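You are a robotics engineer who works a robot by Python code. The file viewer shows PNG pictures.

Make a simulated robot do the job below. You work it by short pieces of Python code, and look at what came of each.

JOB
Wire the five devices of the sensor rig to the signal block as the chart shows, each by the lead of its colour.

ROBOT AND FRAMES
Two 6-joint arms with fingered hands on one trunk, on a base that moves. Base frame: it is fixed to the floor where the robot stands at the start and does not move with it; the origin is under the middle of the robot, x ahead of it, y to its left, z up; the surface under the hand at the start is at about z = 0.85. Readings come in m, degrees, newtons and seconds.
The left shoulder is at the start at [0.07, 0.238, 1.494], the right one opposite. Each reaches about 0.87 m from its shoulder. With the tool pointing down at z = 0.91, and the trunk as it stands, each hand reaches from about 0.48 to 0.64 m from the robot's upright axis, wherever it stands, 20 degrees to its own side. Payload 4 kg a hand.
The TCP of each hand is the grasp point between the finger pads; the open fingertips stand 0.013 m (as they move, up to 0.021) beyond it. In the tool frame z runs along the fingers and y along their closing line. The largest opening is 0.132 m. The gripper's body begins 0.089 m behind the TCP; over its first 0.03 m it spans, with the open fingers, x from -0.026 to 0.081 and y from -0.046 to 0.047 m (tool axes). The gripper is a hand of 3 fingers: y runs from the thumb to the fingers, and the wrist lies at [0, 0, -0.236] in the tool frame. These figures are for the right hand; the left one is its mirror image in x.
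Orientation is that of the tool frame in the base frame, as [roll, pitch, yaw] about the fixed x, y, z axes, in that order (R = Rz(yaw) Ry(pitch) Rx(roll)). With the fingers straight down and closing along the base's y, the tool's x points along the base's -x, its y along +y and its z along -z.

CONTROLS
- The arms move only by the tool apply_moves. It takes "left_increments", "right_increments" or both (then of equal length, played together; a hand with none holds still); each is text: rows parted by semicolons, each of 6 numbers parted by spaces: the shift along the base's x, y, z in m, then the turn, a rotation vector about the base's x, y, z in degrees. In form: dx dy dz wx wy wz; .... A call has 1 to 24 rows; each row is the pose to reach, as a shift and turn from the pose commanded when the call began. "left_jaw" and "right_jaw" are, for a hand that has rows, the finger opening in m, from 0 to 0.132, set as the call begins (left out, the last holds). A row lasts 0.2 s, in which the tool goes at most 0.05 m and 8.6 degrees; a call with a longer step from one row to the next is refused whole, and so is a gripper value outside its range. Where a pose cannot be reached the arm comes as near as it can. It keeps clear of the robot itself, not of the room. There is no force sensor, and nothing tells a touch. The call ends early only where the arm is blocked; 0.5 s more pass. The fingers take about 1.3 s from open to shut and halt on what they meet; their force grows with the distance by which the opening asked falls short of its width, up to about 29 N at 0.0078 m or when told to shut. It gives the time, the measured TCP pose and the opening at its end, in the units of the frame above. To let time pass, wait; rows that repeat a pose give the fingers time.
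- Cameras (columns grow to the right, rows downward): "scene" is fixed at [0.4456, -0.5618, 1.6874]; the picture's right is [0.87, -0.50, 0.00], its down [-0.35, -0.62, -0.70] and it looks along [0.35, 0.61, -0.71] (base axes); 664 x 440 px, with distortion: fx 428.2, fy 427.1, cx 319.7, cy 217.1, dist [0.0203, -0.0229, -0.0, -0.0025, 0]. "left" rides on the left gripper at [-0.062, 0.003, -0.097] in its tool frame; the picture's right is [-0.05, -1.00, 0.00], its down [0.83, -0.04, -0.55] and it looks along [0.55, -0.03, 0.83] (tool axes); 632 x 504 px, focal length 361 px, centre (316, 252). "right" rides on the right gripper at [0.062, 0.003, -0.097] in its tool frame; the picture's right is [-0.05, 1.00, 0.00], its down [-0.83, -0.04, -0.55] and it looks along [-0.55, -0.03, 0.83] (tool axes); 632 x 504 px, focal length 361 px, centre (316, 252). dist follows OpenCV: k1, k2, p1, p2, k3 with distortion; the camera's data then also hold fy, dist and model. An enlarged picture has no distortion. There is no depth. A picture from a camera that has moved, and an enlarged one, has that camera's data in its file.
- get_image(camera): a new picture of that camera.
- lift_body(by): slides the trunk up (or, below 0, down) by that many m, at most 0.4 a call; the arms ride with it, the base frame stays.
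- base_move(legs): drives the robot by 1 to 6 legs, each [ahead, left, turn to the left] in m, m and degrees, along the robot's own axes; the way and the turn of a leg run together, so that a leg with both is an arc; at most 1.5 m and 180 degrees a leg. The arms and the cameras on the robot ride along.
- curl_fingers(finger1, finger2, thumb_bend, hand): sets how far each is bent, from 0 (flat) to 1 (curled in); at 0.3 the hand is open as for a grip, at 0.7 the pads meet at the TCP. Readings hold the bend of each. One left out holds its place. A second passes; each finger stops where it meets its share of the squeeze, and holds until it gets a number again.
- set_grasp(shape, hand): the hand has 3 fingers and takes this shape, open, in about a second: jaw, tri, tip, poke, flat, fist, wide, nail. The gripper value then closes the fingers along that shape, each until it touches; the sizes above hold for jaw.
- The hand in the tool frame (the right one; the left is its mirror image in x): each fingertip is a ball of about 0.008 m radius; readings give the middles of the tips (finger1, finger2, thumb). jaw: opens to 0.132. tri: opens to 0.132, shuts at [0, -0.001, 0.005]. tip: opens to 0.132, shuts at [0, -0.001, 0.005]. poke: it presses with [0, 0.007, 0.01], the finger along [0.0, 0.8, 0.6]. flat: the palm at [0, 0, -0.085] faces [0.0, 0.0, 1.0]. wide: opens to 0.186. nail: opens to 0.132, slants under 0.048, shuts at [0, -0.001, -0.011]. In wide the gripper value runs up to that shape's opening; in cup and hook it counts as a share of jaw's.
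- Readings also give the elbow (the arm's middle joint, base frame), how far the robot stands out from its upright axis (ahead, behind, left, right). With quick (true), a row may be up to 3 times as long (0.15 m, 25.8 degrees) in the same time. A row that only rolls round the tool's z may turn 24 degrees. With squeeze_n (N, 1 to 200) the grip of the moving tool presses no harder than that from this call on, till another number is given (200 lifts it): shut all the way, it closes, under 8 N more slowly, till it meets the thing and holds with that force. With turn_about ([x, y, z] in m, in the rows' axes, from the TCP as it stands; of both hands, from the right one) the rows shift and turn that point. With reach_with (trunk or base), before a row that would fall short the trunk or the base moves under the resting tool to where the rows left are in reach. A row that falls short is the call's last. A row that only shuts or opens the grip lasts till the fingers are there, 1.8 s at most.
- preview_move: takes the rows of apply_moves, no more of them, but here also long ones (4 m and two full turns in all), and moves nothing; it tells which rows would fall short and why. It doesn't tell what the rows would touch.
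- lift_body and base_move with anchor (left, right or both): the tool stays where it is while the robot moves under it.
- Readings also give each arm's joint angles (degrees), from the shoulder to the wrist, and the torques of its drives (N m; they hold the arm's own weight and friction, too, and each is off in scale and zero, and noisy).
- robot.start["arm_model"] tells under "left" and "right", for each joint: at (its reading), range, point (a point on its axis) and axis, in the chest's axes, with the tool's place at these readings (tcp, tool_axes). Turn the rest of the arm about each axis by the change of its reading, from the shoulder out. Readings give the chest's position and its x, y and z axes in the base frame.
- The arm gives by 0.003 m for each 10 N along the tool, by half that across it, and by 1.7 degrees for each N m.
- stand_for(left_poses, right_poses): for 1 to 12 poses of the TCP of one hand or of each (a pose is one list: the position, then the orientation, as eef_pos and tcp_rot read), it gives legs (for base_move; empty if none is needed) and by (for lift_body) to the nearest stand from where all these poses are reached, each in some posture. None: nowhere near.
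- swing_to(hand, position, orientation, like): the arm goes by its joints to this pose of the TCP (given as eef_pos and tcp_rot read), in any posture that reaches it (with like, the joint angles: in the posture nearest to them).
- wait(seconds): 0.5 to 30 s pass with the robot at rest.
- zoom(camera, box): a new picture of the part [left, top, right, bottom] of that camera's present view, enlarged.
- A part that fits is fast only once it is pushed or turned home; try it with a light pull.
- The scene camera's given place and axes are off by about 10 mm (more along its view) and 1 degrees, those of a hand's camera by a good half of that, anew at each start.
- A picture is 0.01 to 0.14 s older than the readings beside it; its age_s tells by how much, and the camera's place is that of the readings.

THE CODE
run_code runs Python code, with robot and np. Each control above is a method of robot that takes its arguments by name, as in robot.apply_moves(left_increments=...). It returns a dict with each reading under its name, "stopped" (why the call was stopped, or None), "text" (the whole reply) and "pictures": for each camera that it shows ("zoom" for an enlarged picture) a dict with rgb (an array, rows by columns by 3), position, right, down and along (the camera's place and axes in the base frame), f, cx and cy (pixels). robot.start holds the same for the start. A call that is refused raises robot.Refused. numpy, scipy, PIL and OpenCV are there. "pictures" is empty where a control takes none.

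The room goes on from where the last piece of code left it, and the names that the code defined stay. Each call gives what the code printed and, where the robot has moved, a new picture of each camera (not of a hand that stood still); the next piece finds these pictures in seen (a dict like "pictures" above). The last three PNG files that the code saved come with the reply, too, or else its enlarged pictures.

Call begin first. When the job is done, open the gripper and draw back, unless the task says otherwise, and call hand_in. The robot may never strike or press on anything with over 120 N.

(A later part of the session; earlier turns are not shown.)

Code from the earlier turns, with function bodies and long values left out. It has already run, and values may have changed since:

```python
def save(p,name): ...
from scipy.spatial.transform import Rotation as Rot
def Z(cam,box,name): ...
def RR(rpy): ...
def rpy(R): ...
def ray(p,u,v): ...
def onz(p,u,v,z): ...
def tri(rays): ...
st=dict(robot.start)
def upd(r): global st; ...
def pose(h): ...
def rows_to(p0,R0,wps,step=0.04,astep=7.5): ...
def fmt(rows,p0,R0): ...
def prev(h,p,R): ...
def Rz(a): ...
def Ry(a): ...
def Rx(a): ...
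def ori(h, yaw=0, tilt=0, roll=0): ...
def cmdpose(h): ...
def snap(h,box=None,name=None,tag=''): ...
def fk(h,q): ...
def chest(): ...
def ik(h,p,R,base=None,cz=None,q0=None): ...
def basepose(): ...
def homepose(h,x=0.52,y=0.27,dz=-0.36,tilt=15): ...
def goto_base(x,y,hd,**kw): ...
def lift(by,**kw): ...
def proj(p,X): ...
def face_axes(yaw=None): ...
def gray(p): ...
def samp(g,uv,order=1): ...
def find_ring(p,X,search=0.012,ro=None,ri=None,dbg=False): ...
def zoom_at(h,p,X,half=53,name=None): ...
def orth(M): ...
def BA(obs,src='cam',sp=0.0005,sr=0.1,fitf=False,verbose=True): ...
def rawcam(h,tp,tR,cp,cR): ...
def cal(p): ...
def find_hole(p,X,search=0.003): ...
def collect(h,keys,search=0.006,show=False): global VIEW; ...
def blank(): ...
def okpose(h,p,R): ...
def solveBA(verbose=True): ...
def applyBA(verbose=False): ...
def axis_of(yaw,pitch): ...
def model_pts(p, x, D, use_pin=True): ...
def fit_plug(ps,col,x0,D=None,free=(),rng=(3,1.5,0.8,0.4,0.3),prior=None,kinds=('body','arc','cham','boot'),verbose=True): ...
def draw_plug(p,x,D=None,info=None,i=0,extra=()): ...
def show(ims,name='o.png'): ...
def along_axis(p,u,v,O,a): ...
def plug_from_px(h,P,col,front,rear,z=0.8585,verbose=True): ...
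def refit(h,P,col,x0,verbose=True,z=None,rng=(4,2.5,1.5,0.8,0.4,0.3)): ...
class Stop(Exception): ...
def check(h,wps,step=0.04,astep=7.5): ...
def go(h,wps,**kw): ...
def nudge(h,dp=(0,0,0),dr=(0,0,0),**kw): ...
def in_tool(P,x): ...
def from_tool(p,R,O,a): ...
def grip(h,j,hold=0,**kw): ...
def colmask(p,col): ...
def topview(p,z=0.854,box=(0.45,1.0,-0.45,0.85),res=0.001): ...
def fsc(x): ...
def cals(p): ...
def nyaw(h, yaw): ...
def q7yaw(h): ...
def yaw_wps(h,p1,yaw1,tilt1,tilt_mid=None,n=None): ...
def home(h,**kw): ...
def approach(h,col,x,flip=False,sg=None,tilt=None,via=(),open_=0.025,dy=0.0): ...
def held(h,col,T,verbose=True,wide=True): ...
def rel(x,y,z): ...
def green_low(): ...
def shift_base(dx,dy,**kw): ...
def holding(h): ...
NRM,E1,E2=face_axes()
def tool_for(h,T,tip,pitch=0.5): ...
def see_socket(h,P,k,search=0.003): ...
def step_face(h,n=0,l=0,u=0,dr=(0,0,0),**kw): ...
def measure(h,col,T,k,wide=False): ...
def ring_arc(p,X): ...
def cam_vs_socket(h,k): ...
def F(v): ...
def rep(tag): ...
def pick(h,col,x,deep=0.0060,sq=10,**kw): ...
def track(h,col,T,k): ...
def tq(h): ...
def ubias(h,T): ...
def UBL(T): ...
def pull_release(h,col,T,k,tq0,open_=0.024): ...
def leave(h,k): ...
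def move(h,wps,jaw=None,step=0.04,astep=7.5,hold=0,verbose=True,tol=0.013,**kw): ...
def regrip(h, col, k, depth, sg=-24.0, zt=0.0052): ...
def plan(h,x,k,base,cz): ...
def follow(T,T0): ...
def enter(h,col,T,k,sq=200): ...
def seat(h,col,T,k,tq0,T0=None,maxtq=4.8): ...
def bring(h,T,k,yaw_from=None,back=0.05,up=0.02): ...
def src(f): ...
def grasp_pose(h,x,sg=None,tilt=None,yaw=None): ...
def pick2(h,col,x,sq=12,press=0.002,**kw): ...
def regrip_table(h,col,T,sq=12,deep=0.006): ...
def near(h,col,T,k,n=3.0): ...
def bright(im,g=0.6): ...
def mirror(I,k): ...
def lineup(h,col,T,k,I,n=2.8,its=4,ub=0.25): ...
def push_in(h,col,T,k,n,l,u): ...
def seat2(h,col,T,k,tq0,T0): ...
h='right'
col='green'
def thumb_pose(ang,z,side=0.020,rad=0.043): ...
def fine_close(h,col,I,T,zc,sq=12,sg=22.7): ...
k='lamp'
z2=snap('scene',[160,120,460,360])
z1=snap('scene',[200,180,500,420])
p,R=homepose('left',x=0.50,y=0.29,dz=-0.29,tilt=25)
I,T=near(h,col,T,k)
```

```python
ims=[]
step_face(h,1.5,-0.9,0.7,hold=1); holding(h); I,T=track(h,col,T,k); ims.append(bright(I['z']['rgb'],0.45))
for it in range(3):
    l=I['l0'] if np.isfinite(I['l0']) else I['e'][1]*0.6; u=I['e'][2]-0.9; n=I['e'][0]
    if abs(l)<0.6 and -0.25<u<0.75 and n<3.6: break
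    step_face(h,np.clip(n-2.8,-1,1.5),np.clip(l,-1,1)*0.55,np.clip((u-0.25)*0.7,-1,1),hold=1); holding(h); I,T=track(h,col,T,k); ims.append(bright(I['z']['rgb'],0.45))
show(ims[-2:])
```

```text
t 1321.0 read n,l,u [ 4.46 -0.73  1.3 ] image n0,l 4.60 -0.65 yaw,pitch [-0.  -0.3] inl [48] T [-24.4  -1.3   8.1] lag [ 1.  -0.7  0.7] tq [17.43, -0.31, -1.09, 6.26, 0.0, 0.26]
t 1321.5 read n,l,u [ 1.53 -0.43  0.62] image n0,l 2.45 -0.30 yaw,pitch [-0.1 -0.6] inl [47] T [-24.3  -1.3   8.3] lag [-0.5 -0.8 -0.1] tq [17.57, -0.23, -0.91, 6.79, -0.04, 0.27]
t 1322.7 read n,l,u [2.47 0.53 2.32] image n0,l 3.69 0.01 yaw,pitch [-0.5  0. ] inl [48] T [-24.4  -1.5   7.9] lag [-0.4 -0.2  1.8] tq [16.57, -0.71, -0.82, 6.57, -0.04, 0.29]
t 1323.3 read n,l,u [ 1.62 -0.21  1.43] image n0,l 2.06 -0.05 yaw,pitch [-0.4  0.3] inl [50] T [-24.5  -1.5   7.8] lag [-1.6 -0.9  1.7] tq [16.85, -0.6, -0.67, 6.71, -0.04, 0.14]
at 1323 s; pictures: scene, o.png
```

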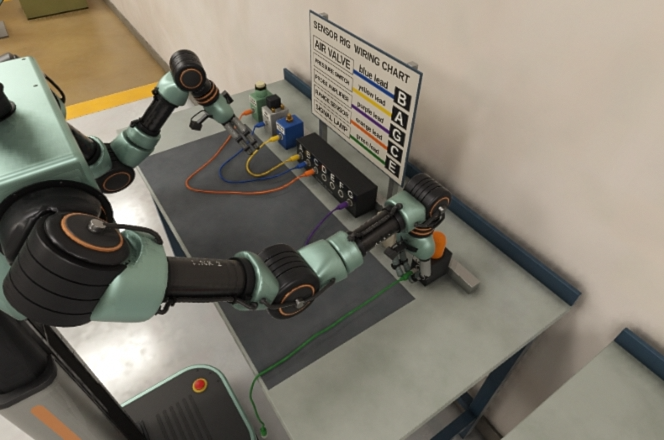

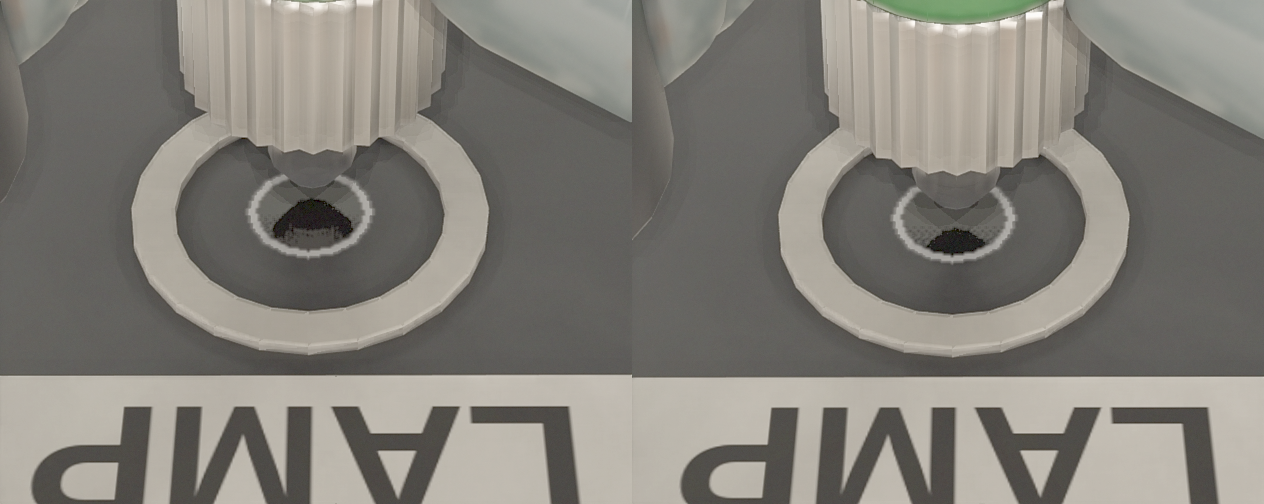

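```python
ok,I,T,T0,tq0,ims=push_in(h,col,T,k,2.2,0.0,-0.3)
if ok:
    ok2,I,T,ims2=seat2(h,col,T,k,tq0,T0); ims+=ims2
print(ok,st[h+'_opening'])
show([ims[1],ims[-1],I['im']])
```

```text
t 1324.0 read n,l,u [-0.24 -0.77  0.84] image n0,l 0.40 -0.38 yaw,pitch [-0.8  0.3] inl [48] T [-24.5  -1.6   7.9] lag [-1.2 -1.7  0.8] tq [16.56, -1.07, -0.75, 6.93, 0.03, 0.22]
t 1325.2 read n,l,u [-1.02  1.33  0.44] image n0,l -0.70 0.12 yaw,pitch [-0.3  1.4] inl [46] T [-24.4  -1.4   7.3] lag [-0.5  0.7  1.1] tq [17.49, 0.04, -0.78, 6.77, -0.12, 0.57]
t 1325.5 read n,l,u [-0.77 -0.08  1.55] image n0,l -0.77 0.11 yaw,pitch [ 0.4 -0.3] inl [47] T [-24.4  -1.1   8.1] lag [ 1.2 -0.3  1.6] tq [18.25, 0.26, -0.65, 7.07, -0.19, 0.49]
t 1326.4 read n,l,u [-1.98 -0.16  0.59] image n0,l -1.88 0.12 yaw,pitch [0.3 0.4] inl [47] T [-24.3  -1.    7.8] lag [ 1.4 -0.4  1. ] tq [18.72, 0.27, -0.87, 7.06, -0.17, 0.98]
t 1327.2 read n,l,u [-2.25  0.14  0.01] image n0,l -2.51 0.12 yaw,pitch [0.4 0.3] inl [46] T [-24.2  -0.9   7.8] lag [2.4 0.  0.4] tq [19.62, -0.04, -1.03, 7.5, -0.28, 1.32]
t 1327.9 read n,l,u [-3.21 -0.2  -0.17] image n0,l -3.42 0.13 yaw,pitch [-0.3 -0.3] inl [46] T [-23.9  -1.3   7.9] lag [ 2.7 -0.8 -0.1] tq [20.0, -0.99, -0.61, 7.81, -0.12, 1.72]
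t 1329.1 read n,l,u [-4.84  0.22  0.53] image n0,l -4.32 0.09 yaw,pitch [-0.7 -0.8] inl [48] T [-23.8  -1.4   8.1] lag [ 2.4 -0.6  0.3] tq [20.74, -1.38, -0.85, 8.1, -0.06, 2.12]
t 1329.7 read n,l,u [-4.88  0.36  0.9 ] image n0,l -4.61 0.08 yaw,pitch [-0.7 -0.5] inl [44] T [-23.6  -1.4   7.9] lag [ 3.7 -0.5  0.9] tq [21.22, -1.13, -0.71, 8.3, -0.08, 2.6]
t 1330.4 read n,l,u [-5.79  0.6   0.43] image n0,l -5.41 0.12 yaw,pitch [-0.4  0. ] inl [44] T [-23.4  -1.3   7.7] lag [ 4.1 -0.1  0.7] tq [21.87, -0.13, -0.92, 8.85, -0.11, 3.17]
t 1331.5 read n,l,u [-7.83 -0.36  0.68] image n0,l -8.19 0.05 yaw,pitch [ 0.1 -1. ] inl [46] T [-23.5  -1.1   8.1] lag [ 3.7 -0.7  0.4] tq [21.07, 0.18, -1.08, 9.35, -0.28, 2.63]
t 1332.4 read n,l,u [-9.47 -0.36  0.98] image n0,l -9.02 0.06 yaw,pitch [-0.2 -1. ] inl [46] T [-23.5  -1.2   8.1] lag [ 3.5 -0.9  0.7] tq [21.68, -0.91, -0.59, 8.92, -0.21, 2.77]
t 1333.5 read n,l,u [-9.13 -0.13  0.72] image n0,l -9.35 0.09 yaw,pitch [-0.5 -0.7] inl [45] T [-23.4  -1.4   7.9] lag [ 5.2 -0.9  0.6] tq [21.3, -1.09, -0.74, 9.62, 0.13, 2.9]
t 1334.0 read n,l,u [-9.2  -0.13  0.59] image n0,l -9.52 0.06 yaw,pitch [-0.2 -0.2] inl [45] T [-23.1  -1.3   7.8] lag [ 6.4 -0.8  0.7] tq [22.73, -1.67, -1.08, 9.66, -0.03, 3.48]
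t 1334.5 read n,l,u [-9.86 -0.16 -0.38] image n0,l -9.71 0.06 yaw,pitch [-0.   0.2] inl [45] T [-23.   -1.2   7.5] lag [ 7.1 -0.7  0. ] tq [23.96, -0.09, -0.77, 10.04, -0.05, 4.07]
at the stop
True 0.0094
at 1334 s; pictures: scene, right, o.png
```

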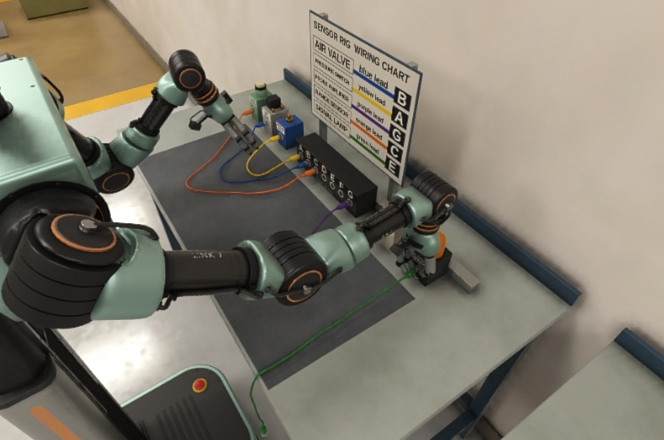

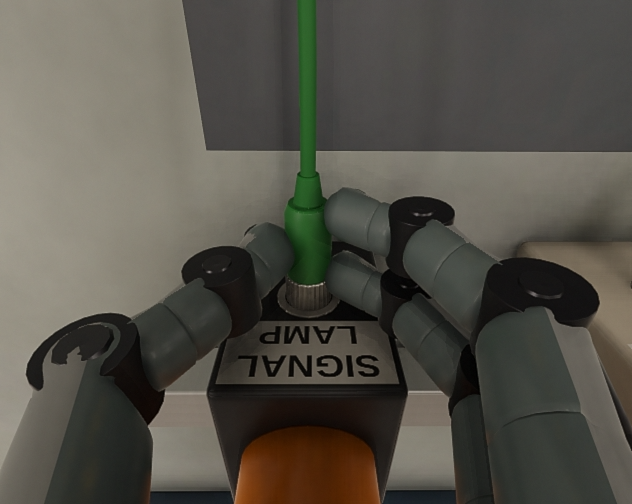

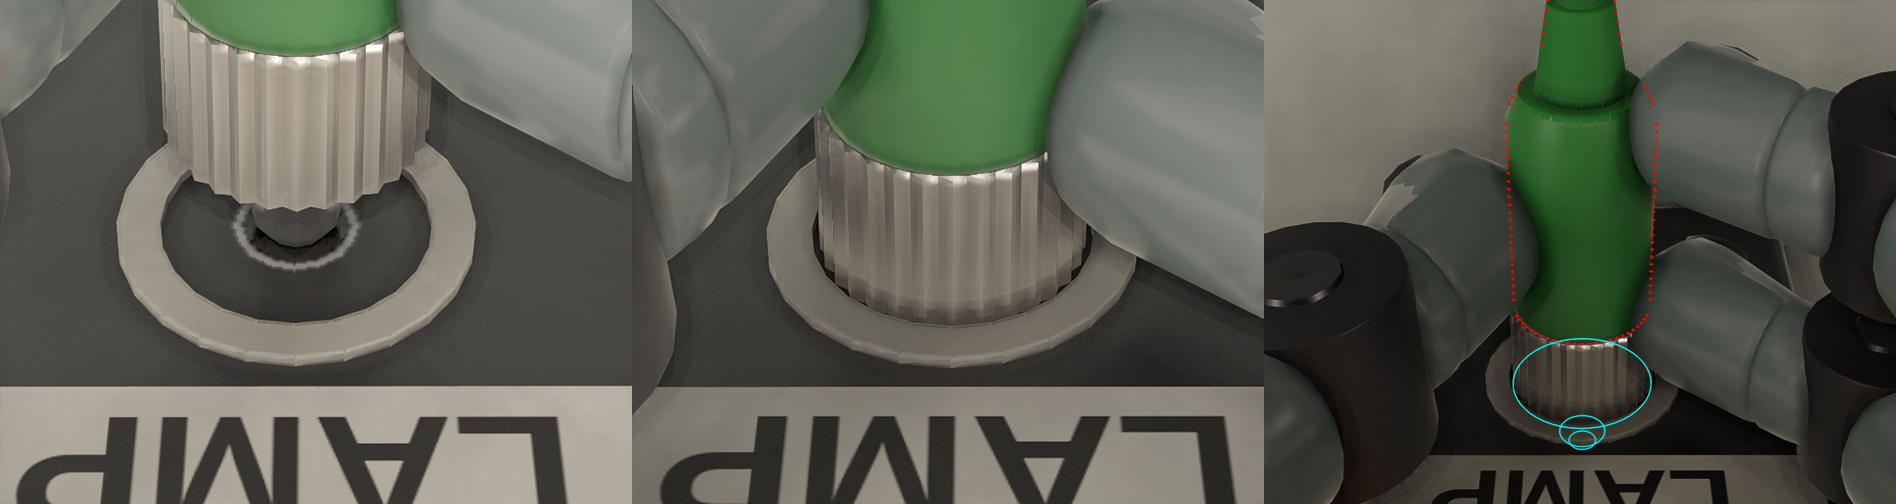

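```python
I,T=pull_release(h,col,T,k,tq0,open_=0.024)
z=bright(I['z']['rgb'])
a=leave(h,k)
p,R=cmdpose(h); go(h,[(p-NRM*0.03+[0,0,0.02],ori(h,4,12))])
lift(0.12)
goto_base(0.06,0.05,4)
home(h); home('left')
z2=snap('scene',[200,300,380,440])
show([z,a,z2['rgb']])
```

```text
t 1335.1 read n,l,u [-8.56 -0.63  0.3 ] image n0,l -9.47 0.05 yaw,pitch [-0.   0.1] inl [46] T [-23.9  -1.2   8. ] lag [ 1.5 -1.1  0.5] tq [18.86, -1.17, -0.93, 8.05, -0.15, 0.79]
t 1335.3 read n,l,u [-8.56 -0.69  0.22] image n0,l -9.52 0.00 yaw,pitch [0.  0.2] inl [46] T [-24.   -1.1   8.1] lag [ 0.3 -1.1  0.4] tq [18.63, -0.35, -1.0, 7.68, -0.16, 0.26]
t 1336.0 read n,l,u [-8.82  0.03  0.22] image n0,l -9.52 0.06 yaw,pitch [-0.1  0.1] inl [45] T [-24.4  -1.2   8. ] lag [-0.8 -0.4  0.4] tq [16.35, 0.08, -1.22, 6.08, -0.15, -0.57]
t 1338.2 read n,l,u [-9.73  0.52  0.63] image n0,l -9.62 -0.02 yaw,pitch [0.  1.1] inl [89] T [-24.6  -1.1   8.1] lag [-0.4  0.2  0.9] tq [17.29, -0.59, -0.73, 6.62, -0.08, 0.06]
right at [ 0.8824 -0.1406  0.9648] err mm [1.2 2.2 0.5] open 0.0251 q [33.0, 1.4, 0.0, 87.8, 1.4, -108.5, -88.8]
lift None [0.2583, 0.0504, 1.4287]
base None [0.0527, 0.0489, 4.1] [0.0597, 0.0507, 1.4281]
right at [ 0.5896 -0.1846  1.0685] err mm [-1.1 -1.4  0.4] open 0.0251 q [15.6, 8.2, 0.0, 112.0, 8.7, -112.3, -86.6]
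left at [0.5492 0.3545 1.0675] err mm [-2.9 -0.9 -0.7] open 0.1106 q [15.2, 8.1, 0.0, 112.5, 8.8, -112.4, -86.7]
at 1348 s; pictures: scene, right, left, o.png
```

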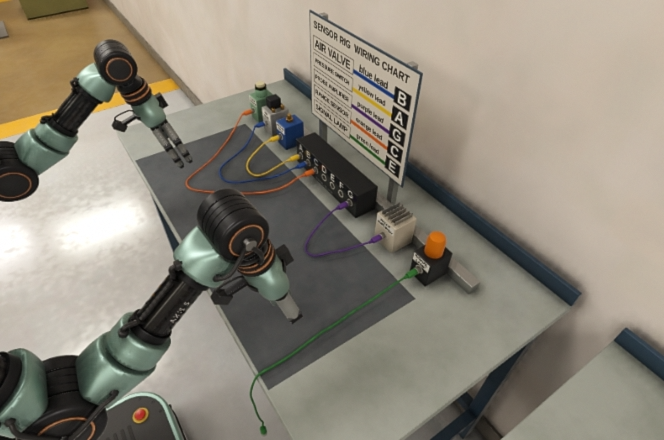

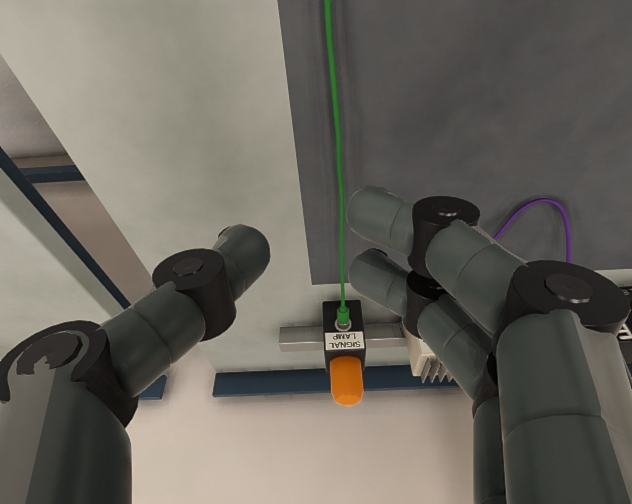

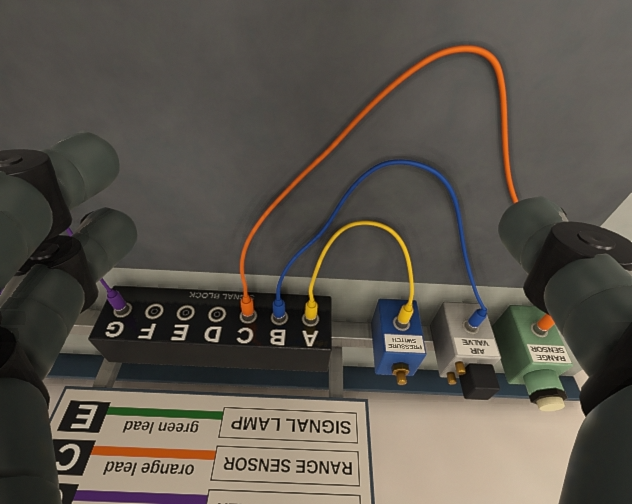

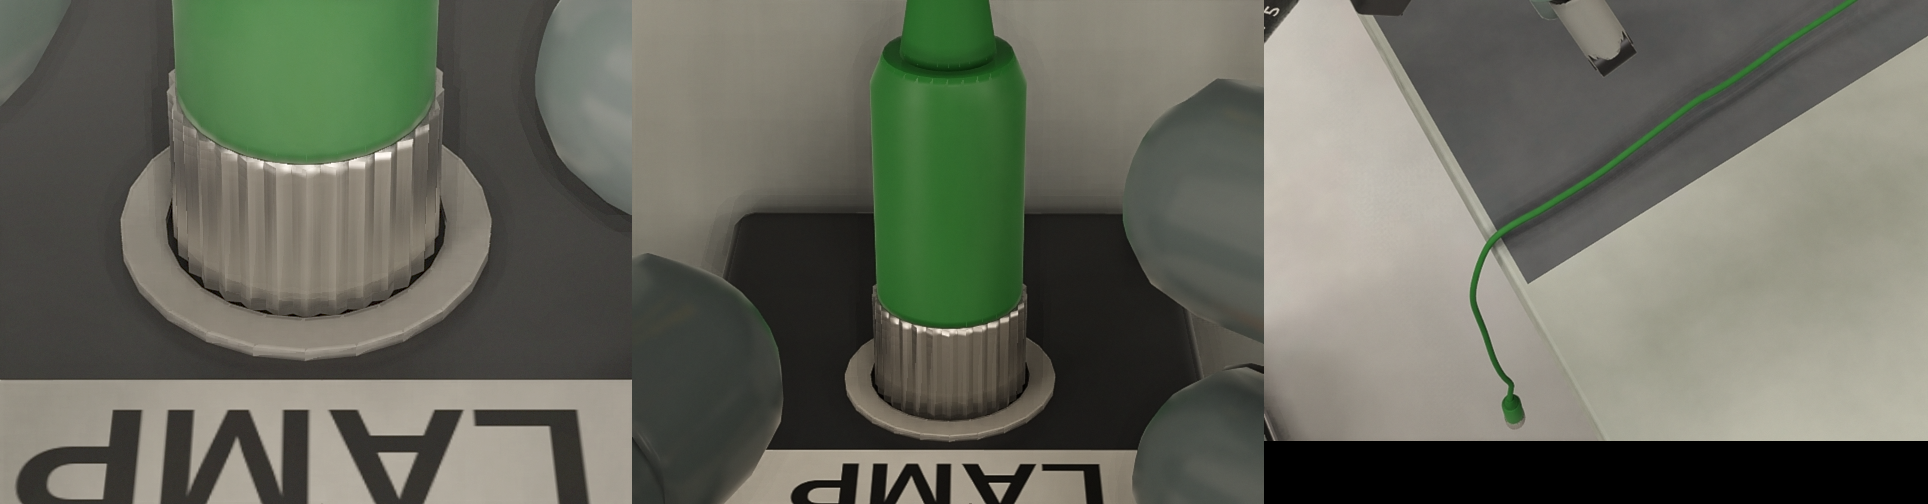

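```python
S=cals(snap('scene'))
for z in (0.65,0.6,0.55,0.5): print(z,onz(S,263.3,430.5,z))
print('edge',onz(S,259,374,0.853))
Rair=ori(h,0,90)@Rz(180); print(np.round(Rair,2))
for b,cz in [((-0.22,0.07,0),0.64),((-0.18,0.07,0),0.64),((-0.22,0.07,0),0.60),((-0.22,0.07,0),0.68)]:
    print(b,cz,ik(h,[0.49,-0.168,0.59],Rair,b,cz,q0=[45,0,0,100,0,-60,90]),ik(h,[0.39,-0.168,0.59],Rair,b,cz,q0=[45,0,0,100,0,-60,90]))
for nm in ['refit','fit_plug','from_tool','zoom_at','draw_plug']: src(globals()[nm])
```

```text
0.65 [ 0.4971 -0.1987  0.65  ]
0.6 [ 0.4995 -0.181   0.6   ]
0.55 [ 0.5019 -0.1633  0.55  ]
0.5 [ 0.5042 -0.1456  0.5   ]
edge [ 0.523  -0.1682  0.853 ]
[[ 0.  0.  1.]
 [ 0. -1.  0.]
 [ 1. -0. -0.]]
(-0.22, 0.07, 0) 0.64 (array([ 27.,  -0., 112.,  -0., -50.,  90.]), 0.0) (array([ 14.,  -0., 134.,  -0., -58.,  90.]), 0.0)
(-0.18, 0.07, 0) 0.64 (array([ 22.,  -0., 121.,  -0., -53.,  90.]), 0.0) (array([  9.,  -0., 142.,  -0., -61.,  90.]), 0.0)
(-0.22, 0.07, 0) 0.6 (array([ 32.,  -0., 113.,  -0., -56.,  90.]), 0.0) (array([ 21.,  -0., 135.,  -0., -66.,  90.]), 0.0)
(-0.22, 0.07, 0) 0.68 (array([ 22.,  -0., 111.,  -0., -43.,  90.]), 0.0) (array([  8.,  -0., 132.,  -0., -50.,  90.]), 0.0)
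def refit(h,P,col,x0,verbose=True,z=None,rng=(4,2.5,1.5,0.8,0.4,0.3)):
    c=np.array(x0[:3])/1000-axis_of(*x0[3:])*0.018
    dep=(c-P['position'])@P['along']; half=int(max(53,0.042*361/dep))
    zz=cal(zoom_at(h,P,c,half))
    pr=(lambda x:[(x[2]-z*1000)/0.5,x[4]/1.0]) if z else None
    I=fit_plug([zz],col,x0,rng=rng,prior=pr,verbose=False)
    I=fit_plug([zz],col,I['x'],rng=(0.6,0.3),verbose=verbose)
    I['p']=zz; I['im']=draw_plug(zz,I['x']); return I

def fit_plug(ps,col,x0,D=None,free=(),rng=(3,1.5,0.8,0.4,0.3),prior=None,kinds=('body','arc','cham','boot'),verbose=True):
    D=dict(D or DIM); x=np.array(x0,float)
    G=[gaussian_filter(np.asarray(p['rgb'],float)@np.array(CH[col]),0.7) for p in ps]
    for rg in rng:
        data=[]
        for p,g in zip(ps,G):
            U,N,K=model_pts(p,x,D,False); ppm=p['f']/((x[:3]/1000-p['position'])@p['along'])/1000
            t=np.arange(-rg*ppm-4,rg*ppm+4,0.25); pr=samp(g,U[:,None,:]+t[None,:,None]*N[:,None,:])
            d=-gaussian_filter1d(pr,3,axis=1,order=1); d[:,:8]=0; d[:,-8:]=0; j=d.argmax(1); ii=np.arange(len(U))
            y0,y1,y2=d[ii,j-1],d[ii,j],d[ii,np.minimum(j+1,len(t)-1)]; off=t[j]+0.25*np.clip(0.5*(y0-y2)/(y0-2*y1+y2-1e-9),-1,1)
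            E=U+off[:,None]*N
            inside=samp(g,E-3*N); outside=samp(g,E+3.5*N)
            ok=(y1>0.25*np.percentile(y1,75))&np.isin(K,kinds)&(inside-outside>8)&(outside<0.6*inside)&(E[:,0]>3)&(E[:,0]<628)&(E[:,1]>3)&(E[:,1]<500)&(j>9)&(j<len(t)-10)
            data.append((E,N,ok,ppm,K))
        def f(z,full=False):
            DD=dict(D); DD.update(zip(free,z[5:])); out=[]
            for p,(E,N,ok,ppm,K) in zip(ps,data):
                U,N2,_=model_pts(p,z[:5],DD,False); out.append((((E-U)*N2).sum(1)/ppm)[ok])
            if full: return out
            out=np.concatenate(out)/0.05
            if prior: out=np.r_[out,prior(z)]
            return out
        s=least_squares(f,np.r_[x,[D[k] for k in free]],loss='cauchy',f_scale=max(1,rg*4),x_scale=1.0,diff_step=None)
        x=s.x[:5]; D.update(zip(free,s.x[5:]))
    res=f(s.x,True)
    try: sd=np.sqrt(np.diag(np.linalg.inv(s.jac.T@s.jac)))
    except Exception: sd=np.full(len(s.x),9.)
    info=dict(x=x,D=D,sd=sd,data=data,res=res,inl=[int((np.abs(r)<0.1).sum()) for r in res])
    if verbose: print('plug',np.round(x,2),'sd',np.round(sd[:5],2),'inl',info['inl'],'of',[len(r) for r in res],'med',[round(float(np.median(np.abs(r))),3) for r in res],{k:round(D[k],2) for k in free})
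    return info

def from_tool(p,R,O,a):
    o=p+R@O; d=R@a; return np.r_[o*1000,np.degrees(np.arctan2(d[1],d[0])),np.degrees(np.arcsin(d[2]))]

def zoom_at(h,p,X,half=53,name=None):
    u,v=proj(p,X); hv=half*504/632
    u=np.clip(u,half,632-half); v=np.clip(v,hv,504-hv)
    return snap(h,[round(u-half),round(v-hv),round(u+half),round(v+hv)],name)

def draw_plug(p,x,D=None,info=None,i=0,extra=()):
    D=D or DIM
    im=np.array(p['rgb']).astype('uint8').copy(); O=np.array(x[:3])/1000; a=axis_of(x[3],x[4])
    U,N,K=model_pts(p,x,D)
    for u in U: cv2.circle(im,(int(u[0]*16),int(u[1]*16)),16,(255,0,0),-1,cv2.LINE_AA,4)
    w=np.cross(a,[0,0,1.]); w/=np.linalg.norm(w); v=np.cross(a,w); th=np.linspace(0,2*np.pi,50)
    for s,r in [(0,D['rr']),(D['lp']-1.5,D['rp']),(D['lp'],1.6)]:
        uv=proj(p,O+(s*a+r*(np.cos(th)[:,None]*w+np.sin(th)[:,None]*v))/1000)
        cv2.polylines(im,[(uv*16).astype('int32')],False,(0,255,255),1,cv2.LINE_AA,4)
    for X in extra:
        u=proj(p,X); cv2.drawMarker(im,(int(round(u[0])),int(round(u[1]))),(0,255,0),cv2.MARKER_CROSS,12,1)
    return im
at 1348 s; pictures: none, as the robot has not moved
```

```python
goto_base(-0.25,0.07,0); b=basepose(); cz=st['chest position'][2]
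go(h,[(np.array([b[0]+0.60,-0.18,cz-0.26]),ori(h,0,48)),(np.array([0.385,-0.17,cz-0.05]),ori(h,0,90))],jaw=0.04)
p,R=cmdpose(h)
go(h,[(p,ori(h,0,90)@Rz(a)) for a in (45,90)],verbose=False); print(st[h+'_joint angles'])
go(h,[(p,ori(h,0,90)@Rz(a)) for a in (135,180)])
print(st['stands out'],pose('left')[0])
lift(-0.4); lift(-0.4)
P=cal(snap(h)); S=cals(snap('scene')); print(P['mp'])
show([P['rgb'],snap('scene',[200,340,330,440])['rgb']])
```

```text
base None [-0.2472, 0.0709, 0.1] [-0.2443, 0.0716, 1.4276]
right at [ 0.3869 -0.1702  1.3811] err mm [ 1.9 -0.2  3.5] open 0.0405 q [18.2, 1.5, 0.0, 129.2, 0.5, -57.3, -88.9]
[17.6, 1.1, 0.0, 129.1, 0.3, -56.5, 0.8]
right at [ 0.3858 -0.169   1.3791] err mm [0.8 1.  1.5] open 0.0405 q [17.8, 1.1, 0.0, 129.2, 0.3, -56.9, 90.7]
[0.65, 0.265, 0.348, 0.305] [0.2694 0.3424 1.068 ]
lift None [-0.245, 0.0722, 1.0311]
lift None [-0.2447, 0.0721, 0.6273]
[ 0.3844 -0.1677  0.5788]
at 1370 s; pictures: scene, right, left, o.png
```

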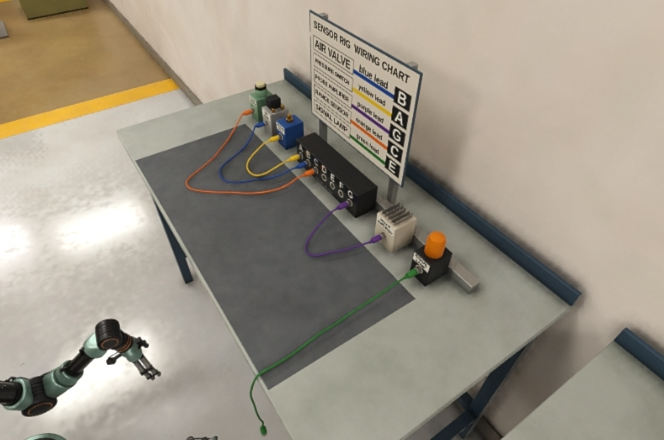

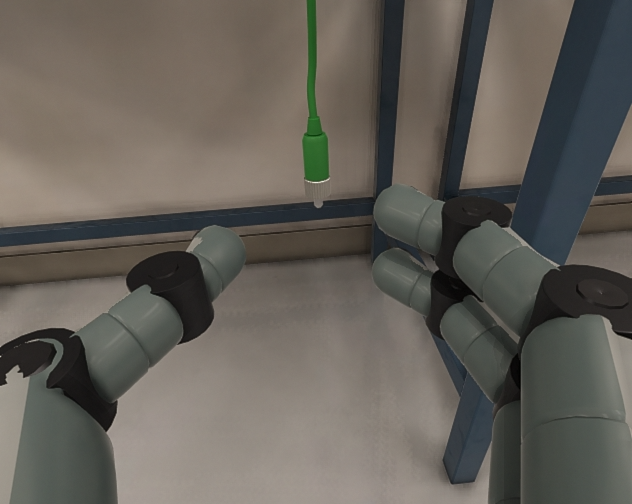

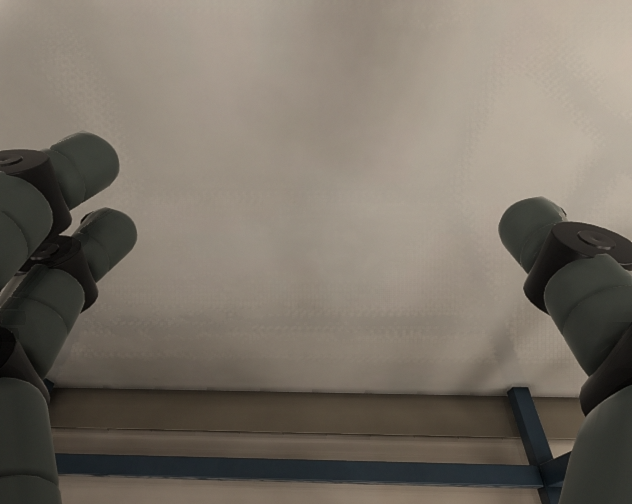

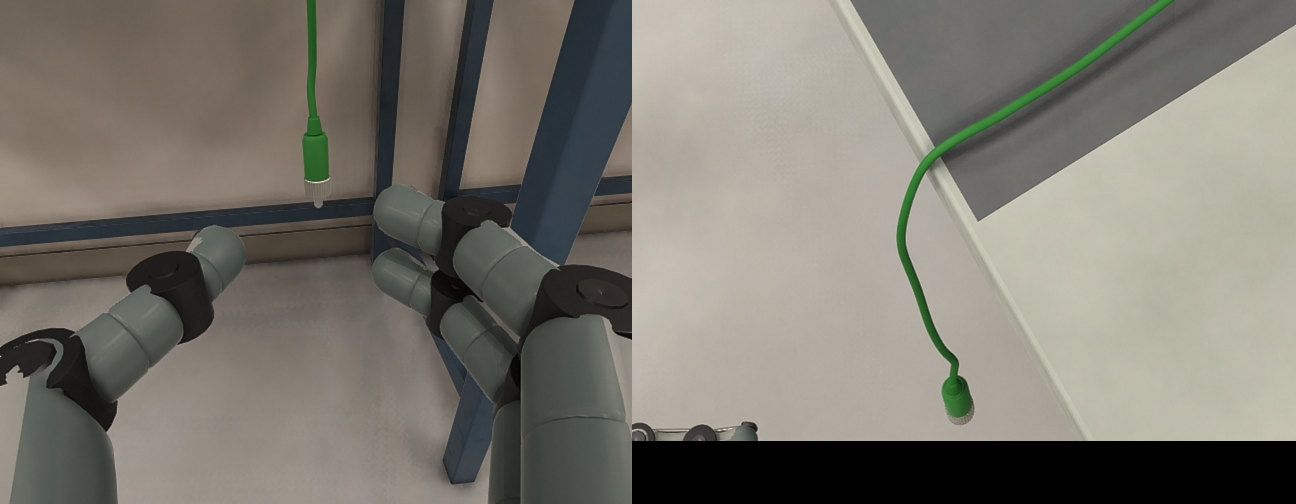

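```python
def virt(P):
    q=dict(P); R0=ori(P['cam'],0,0); Q=R0@P['mR'].T
    q['position']=Q@(P['position']-P['mp']); q['mp']=np.zeros(3); q['mR']=R0
    for k_ in('right','down','along'): q[k_]=Q@P[k_]
    return q
def fit_tool(h,col,T,rng=(3,1.5,0.8,0.4),verbose=True):
    P=cal(snap(h)); c=P['mp']+P['mR']@(T[0]-T[1]*0.018); dep=(c-P['position'])@P['along']
    zz=cal(zoom_at(h,P,c,int(max(53,0.040*361/dep)))); V=virt(zz)
    x0=from_tool(V['mp'],V['mR'],*T)
    I=fit_plug([V],col,x0,rng=rng,prior=lambda x:[(x[2]-x0[2])/4,(x[4]-x0[4])/3],verbose=False)
    I=fit_plug([V],col,I['x'],rng=(0.6,0.3),verbose=False)
    T=in_tool(V,I['x']); I['im']=draw_plug(V,I['x']); I['P']=P
    if verbose: print('T',np.round(T[0]*1000,1),np.round(T[1],3),'inl',I['inl'],'world',P['mp']+P['mR']@T[0],'open',st[h+'_opening'])
    return I,T
o1,d1=ray(P,318,197); o2,d2=ray(S,263.8,434.5)
tt=np.linalg.lstsq(np.c_[d1,-d2],o2-o1,rcond=None)[0]; X=o1+tt[0]*d1; print(X,o2+tt[1]*d2)
T=(P['mR'].T@(X-P['mp']),P['mR'].T@np.array([0,0,-1.]))
I,T=fit_tool(h,col,T,rng=(5,3,1.5,0.8,0.4)); im0=I['im']
def servo(h,I,T,want,rot=True,**kw):
    P=I['P']; R=P['mR']; a0=np.array([-1. if h=='right' else 1.,0,0])
    w=np.cross(a0,T[1])*(1 if rot else 0); Q=Rot.from_rotvec(w).as_matrix()
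    d=T[0]-Q@np.array(want)/1000
    nudge(h,R@d,np.degrees(R@w),**kw)
    return (np.array(want)/1000,Q.T@T[1])
if I['inl'][0]>50:
    T=servo(h,I,T,(-22.5,-0.5,45),step=0.02); I,T=fit_tool(h,col,T)
show([im0,I['im'],I['P']['rgb']])
```

```text
[ 0.4994 -0.1707  0.5436] [ 0.4995 -0.1703  0.5437]
T [-34.3   2.3 118.4] [-1.    -0.005  0.023] inl [86] world [ 0.5028 -0.1707  0.5446] open 0.0405
T [-21.4  -2.   44.5] [-1.     0.004 -0.005] inl [85] world [ 0.5023 -0.1707  0.5438] open 0.0405
at 1371 s; pictures: scene, right, o.png
```

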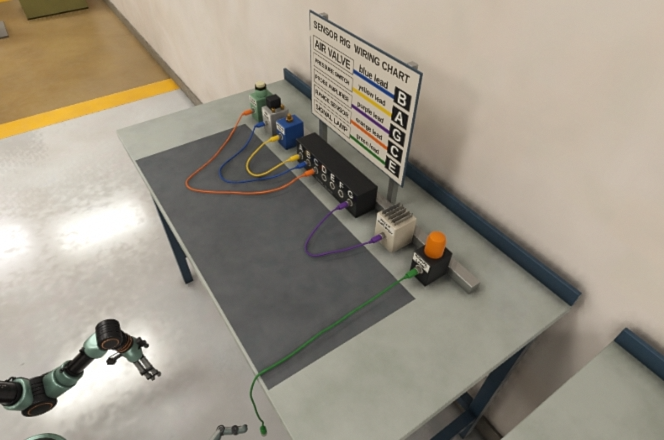

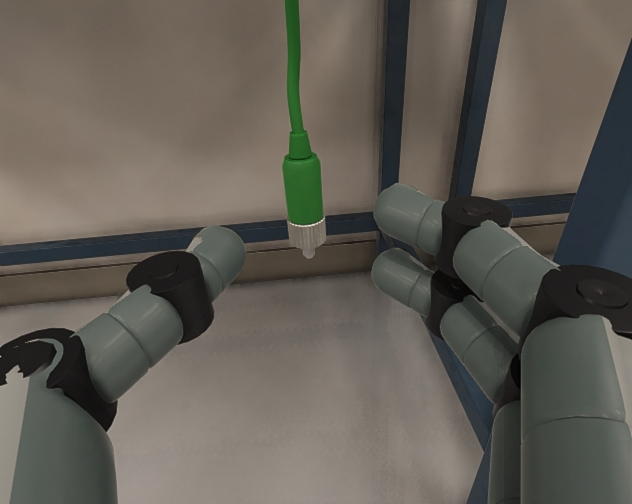

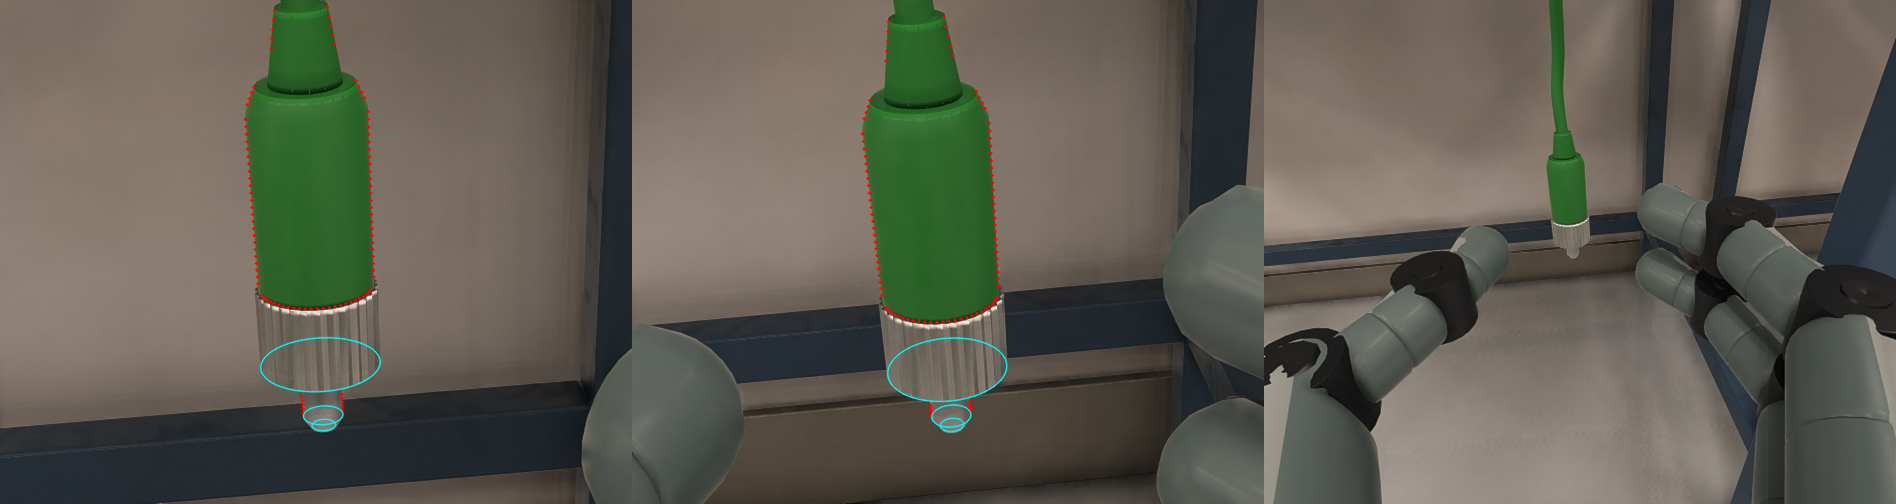

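```python
T=servo(h,I,T,(-23,-0.4,16),step=0.012,jaw=0.024,hold=1); I,T=fit_tool(h,col,T)
for it in range(3):
    T=servo(h,I,T,(-23,-0.4,5.0),step=0.006,rot=False,hold=1); I,T=fit_tool(h,col,T)
    if np.abs(T[0]*1000-np.array([-23,-0.4,5.0])).max()<0.9: break
im0=I['im']
grip(h,0.0,squeeze_n=6,hold=2); I,T=fit_tool(h,col,T); print(st[h+'_fingertips'])
grip(h,0.0,squeeze_n=12,hold=1); I,T=fit_tool(h,col,T); print(st[h+'_fingertips'])
show([im0,I['im'],I['P']['rgb']])
```

```text
T [-23.7  -0.1  15.3] [-1.    -0.002  0.004] inl [87] world [ 0.5021 -0.1705  0.5449] open 0.0227
T [-22.4  -0.4   5.1] [-1.    -0.003  0.006] inl [86] world [ 0.5026 -0.17    0.5449] open 0.0246
T [-22.2  -1.3   3.3] [-0.992 -0.029 -0.127] inl [61] world [ 0.5005 -0.169   0.5446] open 0.0117
[[0.0123, 0.0128, 0.0046], [-0.0113, 0.0132, 0.0048], [0.0001, -0.0151, 0.0034]]
T [-22.2  -0.9   3.5] [-0.993 -0.026 -0.118] inl [57] world [ 0.5007 -0.1694  0.5447] open 0.0108
[[0.0122, 0.0114, 0.0053], [-0.0125, 0.0123, 0.005], [0.0001, -0.0151, 0.0034]]
at 1375 s; pictures: scene, right, o.png
```

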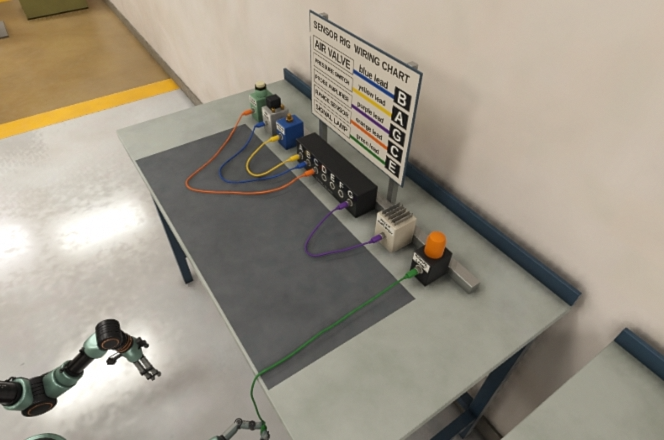

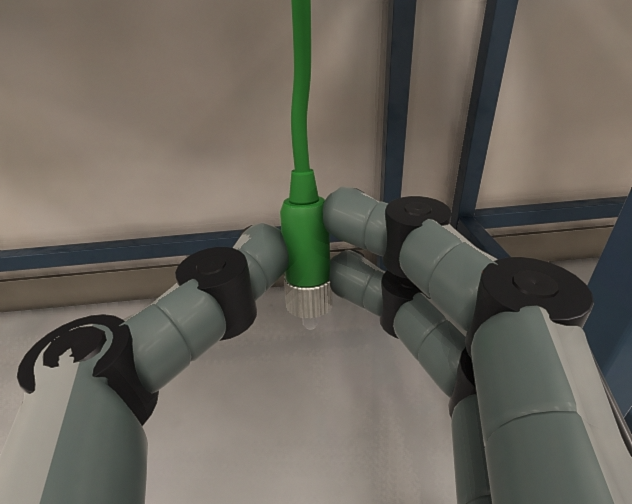

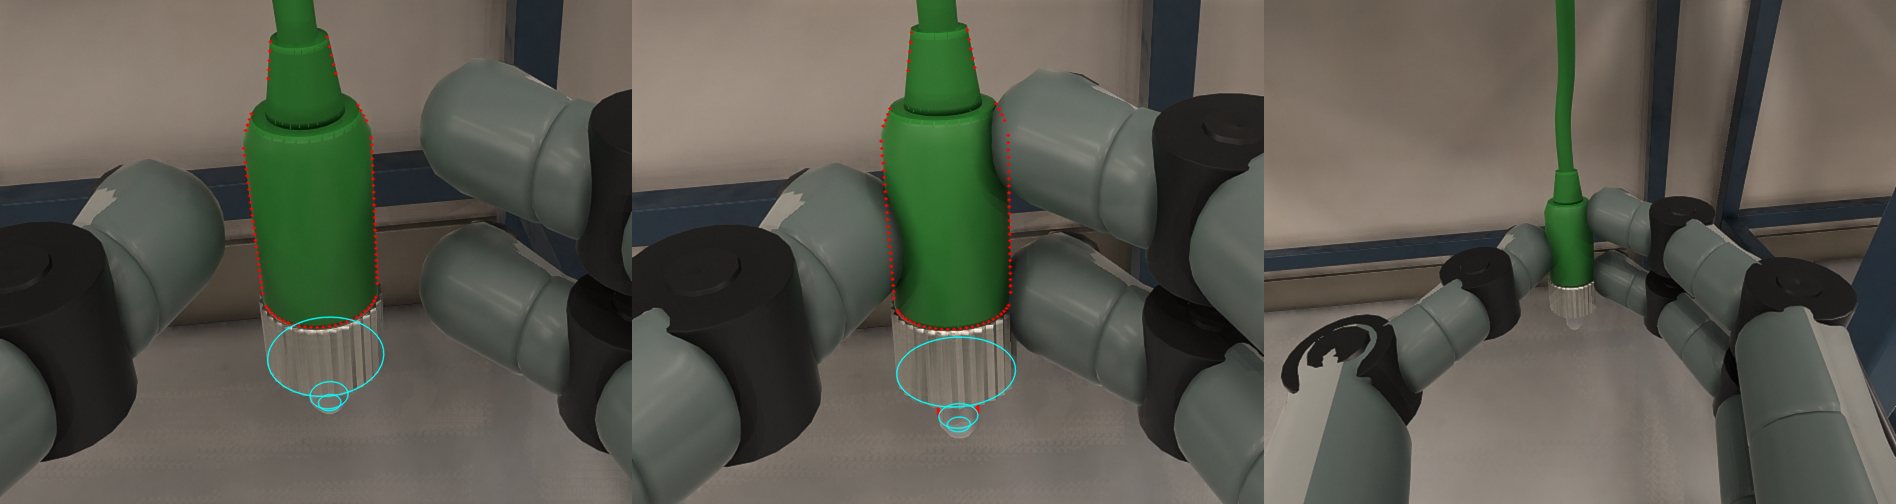

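```python
for att,(zw,sq) in enumerate([(5.9,12),(6.4,12),(5.5,12)]):
    grip(h,0.021,hold=3); upd(robot.wait(seconds=1.0))
    T=(np.array([-0.0225,-0.0004,0.0053]),np.array([-1.,0,0])); I,T=fit_tool(h,col,T)
    for it in range(2):
        if np.abs(T[0]*1000-np.array([-22.6,-0.5,zw])).max()<0.6: break
        T=servo(h,I,T,(-22.6,-0.5,zw),step=0.006,rot=False,hold=1); I,T=fit_tool(h,col,T)
    grip(h,0.0,squeeze_n=sq,hold=2); I,T=fit_tool(h,col,T); print('  closed',st[h+'_fingertips'])
    zc=(T[0]-T[1]*0.022)[2]
    if -0.04<T[1][2]<0.08 and zc<0.0075 and abs(T[1][1])<0.08: break
show([I['im'],I['P']['rgb']])
```

```text
T [-22.2   0.1   4.7] [-0.996  0.036 -0.08 ] inl [90] world [ 0.5019 -0.1705  0.5447] open 0.0222
T [-23.    0.3   5.8] [-0.996  0.034 -0.081] inl [88] world [ 0.5025 -0.1706  0.5451] open 0.0222
T [-21.9  -0.5   5.8] [-0.996  0.034 -0.081] inl [89] world [ 0.5019 -0.1716  0.5447] open 0.0221
T [-21.7  -1.2   5.8] [-0.993 -0.045 -0.113] inl [49] world [ 0.5019 -0.171   0.5449] open 0.0104
  closed [[0.0128, 0.0119, 0.0054], [-0.0124, 0.0124, 0.0048], [-0.0002, -0.014, 0.0035]]
T [-21.9  -0.4   6. ] [-0.997  0.033 -0.076] inl [89] world [ 0.5021 -0.1718  0.5447] open 0.0211
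T [-22.9  -0.9   6.7] [-0.996  0.032 -0.077] inl [88] world [ 0.5024 -0.1707  0.5449] open 0.0211
T [-22.5  -0.5   7. ] [-0.994 -0.019 -0.108] inl [50] world [ 0.5031 -0.1712  0.545 ] open 0.0103
  closed [[0.0115, 0.0124, 0.0044], [-0.0122, 0.0128, 0.0046], [0.0005, -0.0131, 0.0043]]
T [-22.7  -0.7   6.1] [-0.996  0.034 -0.081] inl [90] world [ 0.5023 -0.171   0.5447] open 0.0204
T [-22.6  -0.8   6.2] [-0.997  0.034 -0.077] inl [89] world [ 0.5023 -0.171   0.5447] open 0.0204
T [-22.5  -1.1   4.4] [-0.996  0.034 -0.083] inl [90] world [ 0.5019 -0.1706  0.5455] open 0.0204
T [-22.7   0.6   4.8] [-0.996 -0.002 -0.088] inl [51] world [ 0.5022 -0.1723  0.5452] open 0.0105
  closed [[0.011, 0.0122, 0.005], [-0.0122, 0.0142, 0.005], [-0.0002, -0.0131, 0.004]]
at 1393 s; pictures: scene, o.png
```

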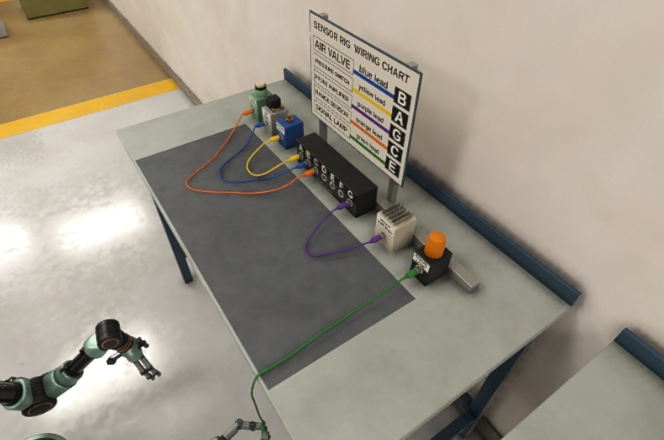

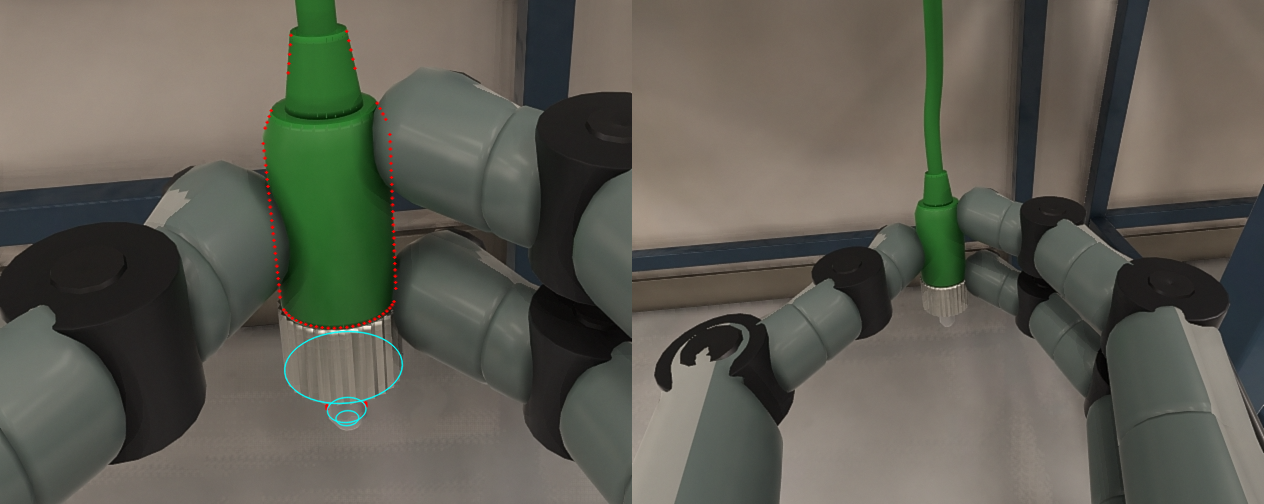

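```python
def servo2(h,I,T,want,a0,**kw):
    R=I['P']['mR']; a0=np.array(a0,float); a0/=np.linalg.norm(a0)
    w=np.cross(a0,T[1]); Q=Rot.from_rotvec(w).as_matrix()
    nudge(h,R@(T[0]-Q@np.array(want)/1000),np.degrees(R@w),**kw)
    return (np.array(want)/1000,a0)
for att in range(2):
    grip(h,0.022,hold=3); upd(robot.wait(seconds=0.5))
    I,T=fit_tool(h,col,(np.array([-0.0225,-0.0004,T[0][2]]),np.array([-0.997,0.02,T[1][2]])))
    T=servo2(h,I,T,(-22.6,-0.5,6.0),(-1,0,0.035),step=0.006,hold=1); I,T=fit_tool(h,col,T)
    for it in range(2):
        if np.abs(T[0]*1000-np.array([-22.6,-0.5,6.0])).max()<0.7: break
        T=servo(h,I,T,(-22.6,-0.5,6.0),step=0.006,rot=False,hold=1); I,T=fit_tool(h,col,T)
    grip(h,0.0,squeeze_n=12,hold=2); I,T=fit_tool(h,col,T); print('  closed',st[h+'_fingertips'])
    zc=(T[0]-T[1]*0.022)[2]
    if -0.035<T[1][2]<0.08 and zc<0.0075 and abs(T[1][1])<0.08: break
show([I['im'],I['P']['rgb']])
```

```text
T [-22.5  -1.2   4.6] [-0.996  0.034 -0.081] inl [90] world [ 0.502  -0.1706  0.5455] open 0.0214
T [-22.8   0.1   5.3] [-1.     0.003  0.026] inl [87] world [ 0.503  -0.1714  0.5441] open 0.0214
T [-22.7  -0.7   5.1] [-1.     0.003  0.026] inl [86] world [ 0.5007 -0.1711  0.5453] open 0.0214
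T [-22.3  -0.6   6.7] [-1.     0.004  0.024] inl [88] world [ 0.5014 -0.1713  0.5445] open 0.0214
T [-22.3  -0.3   6.4] [-1.    -0.011  0.024] inl [53] world [ 0.5012 -0.1714  0.5447] open 0.0126
  closed [[0.0122, 0.0134, 0.0051], [-0.012, 0.013, 0.0049], [0.0001, -0.0144, 0.0028]]
at 1398 s; pictures: scene, right, o.png
```

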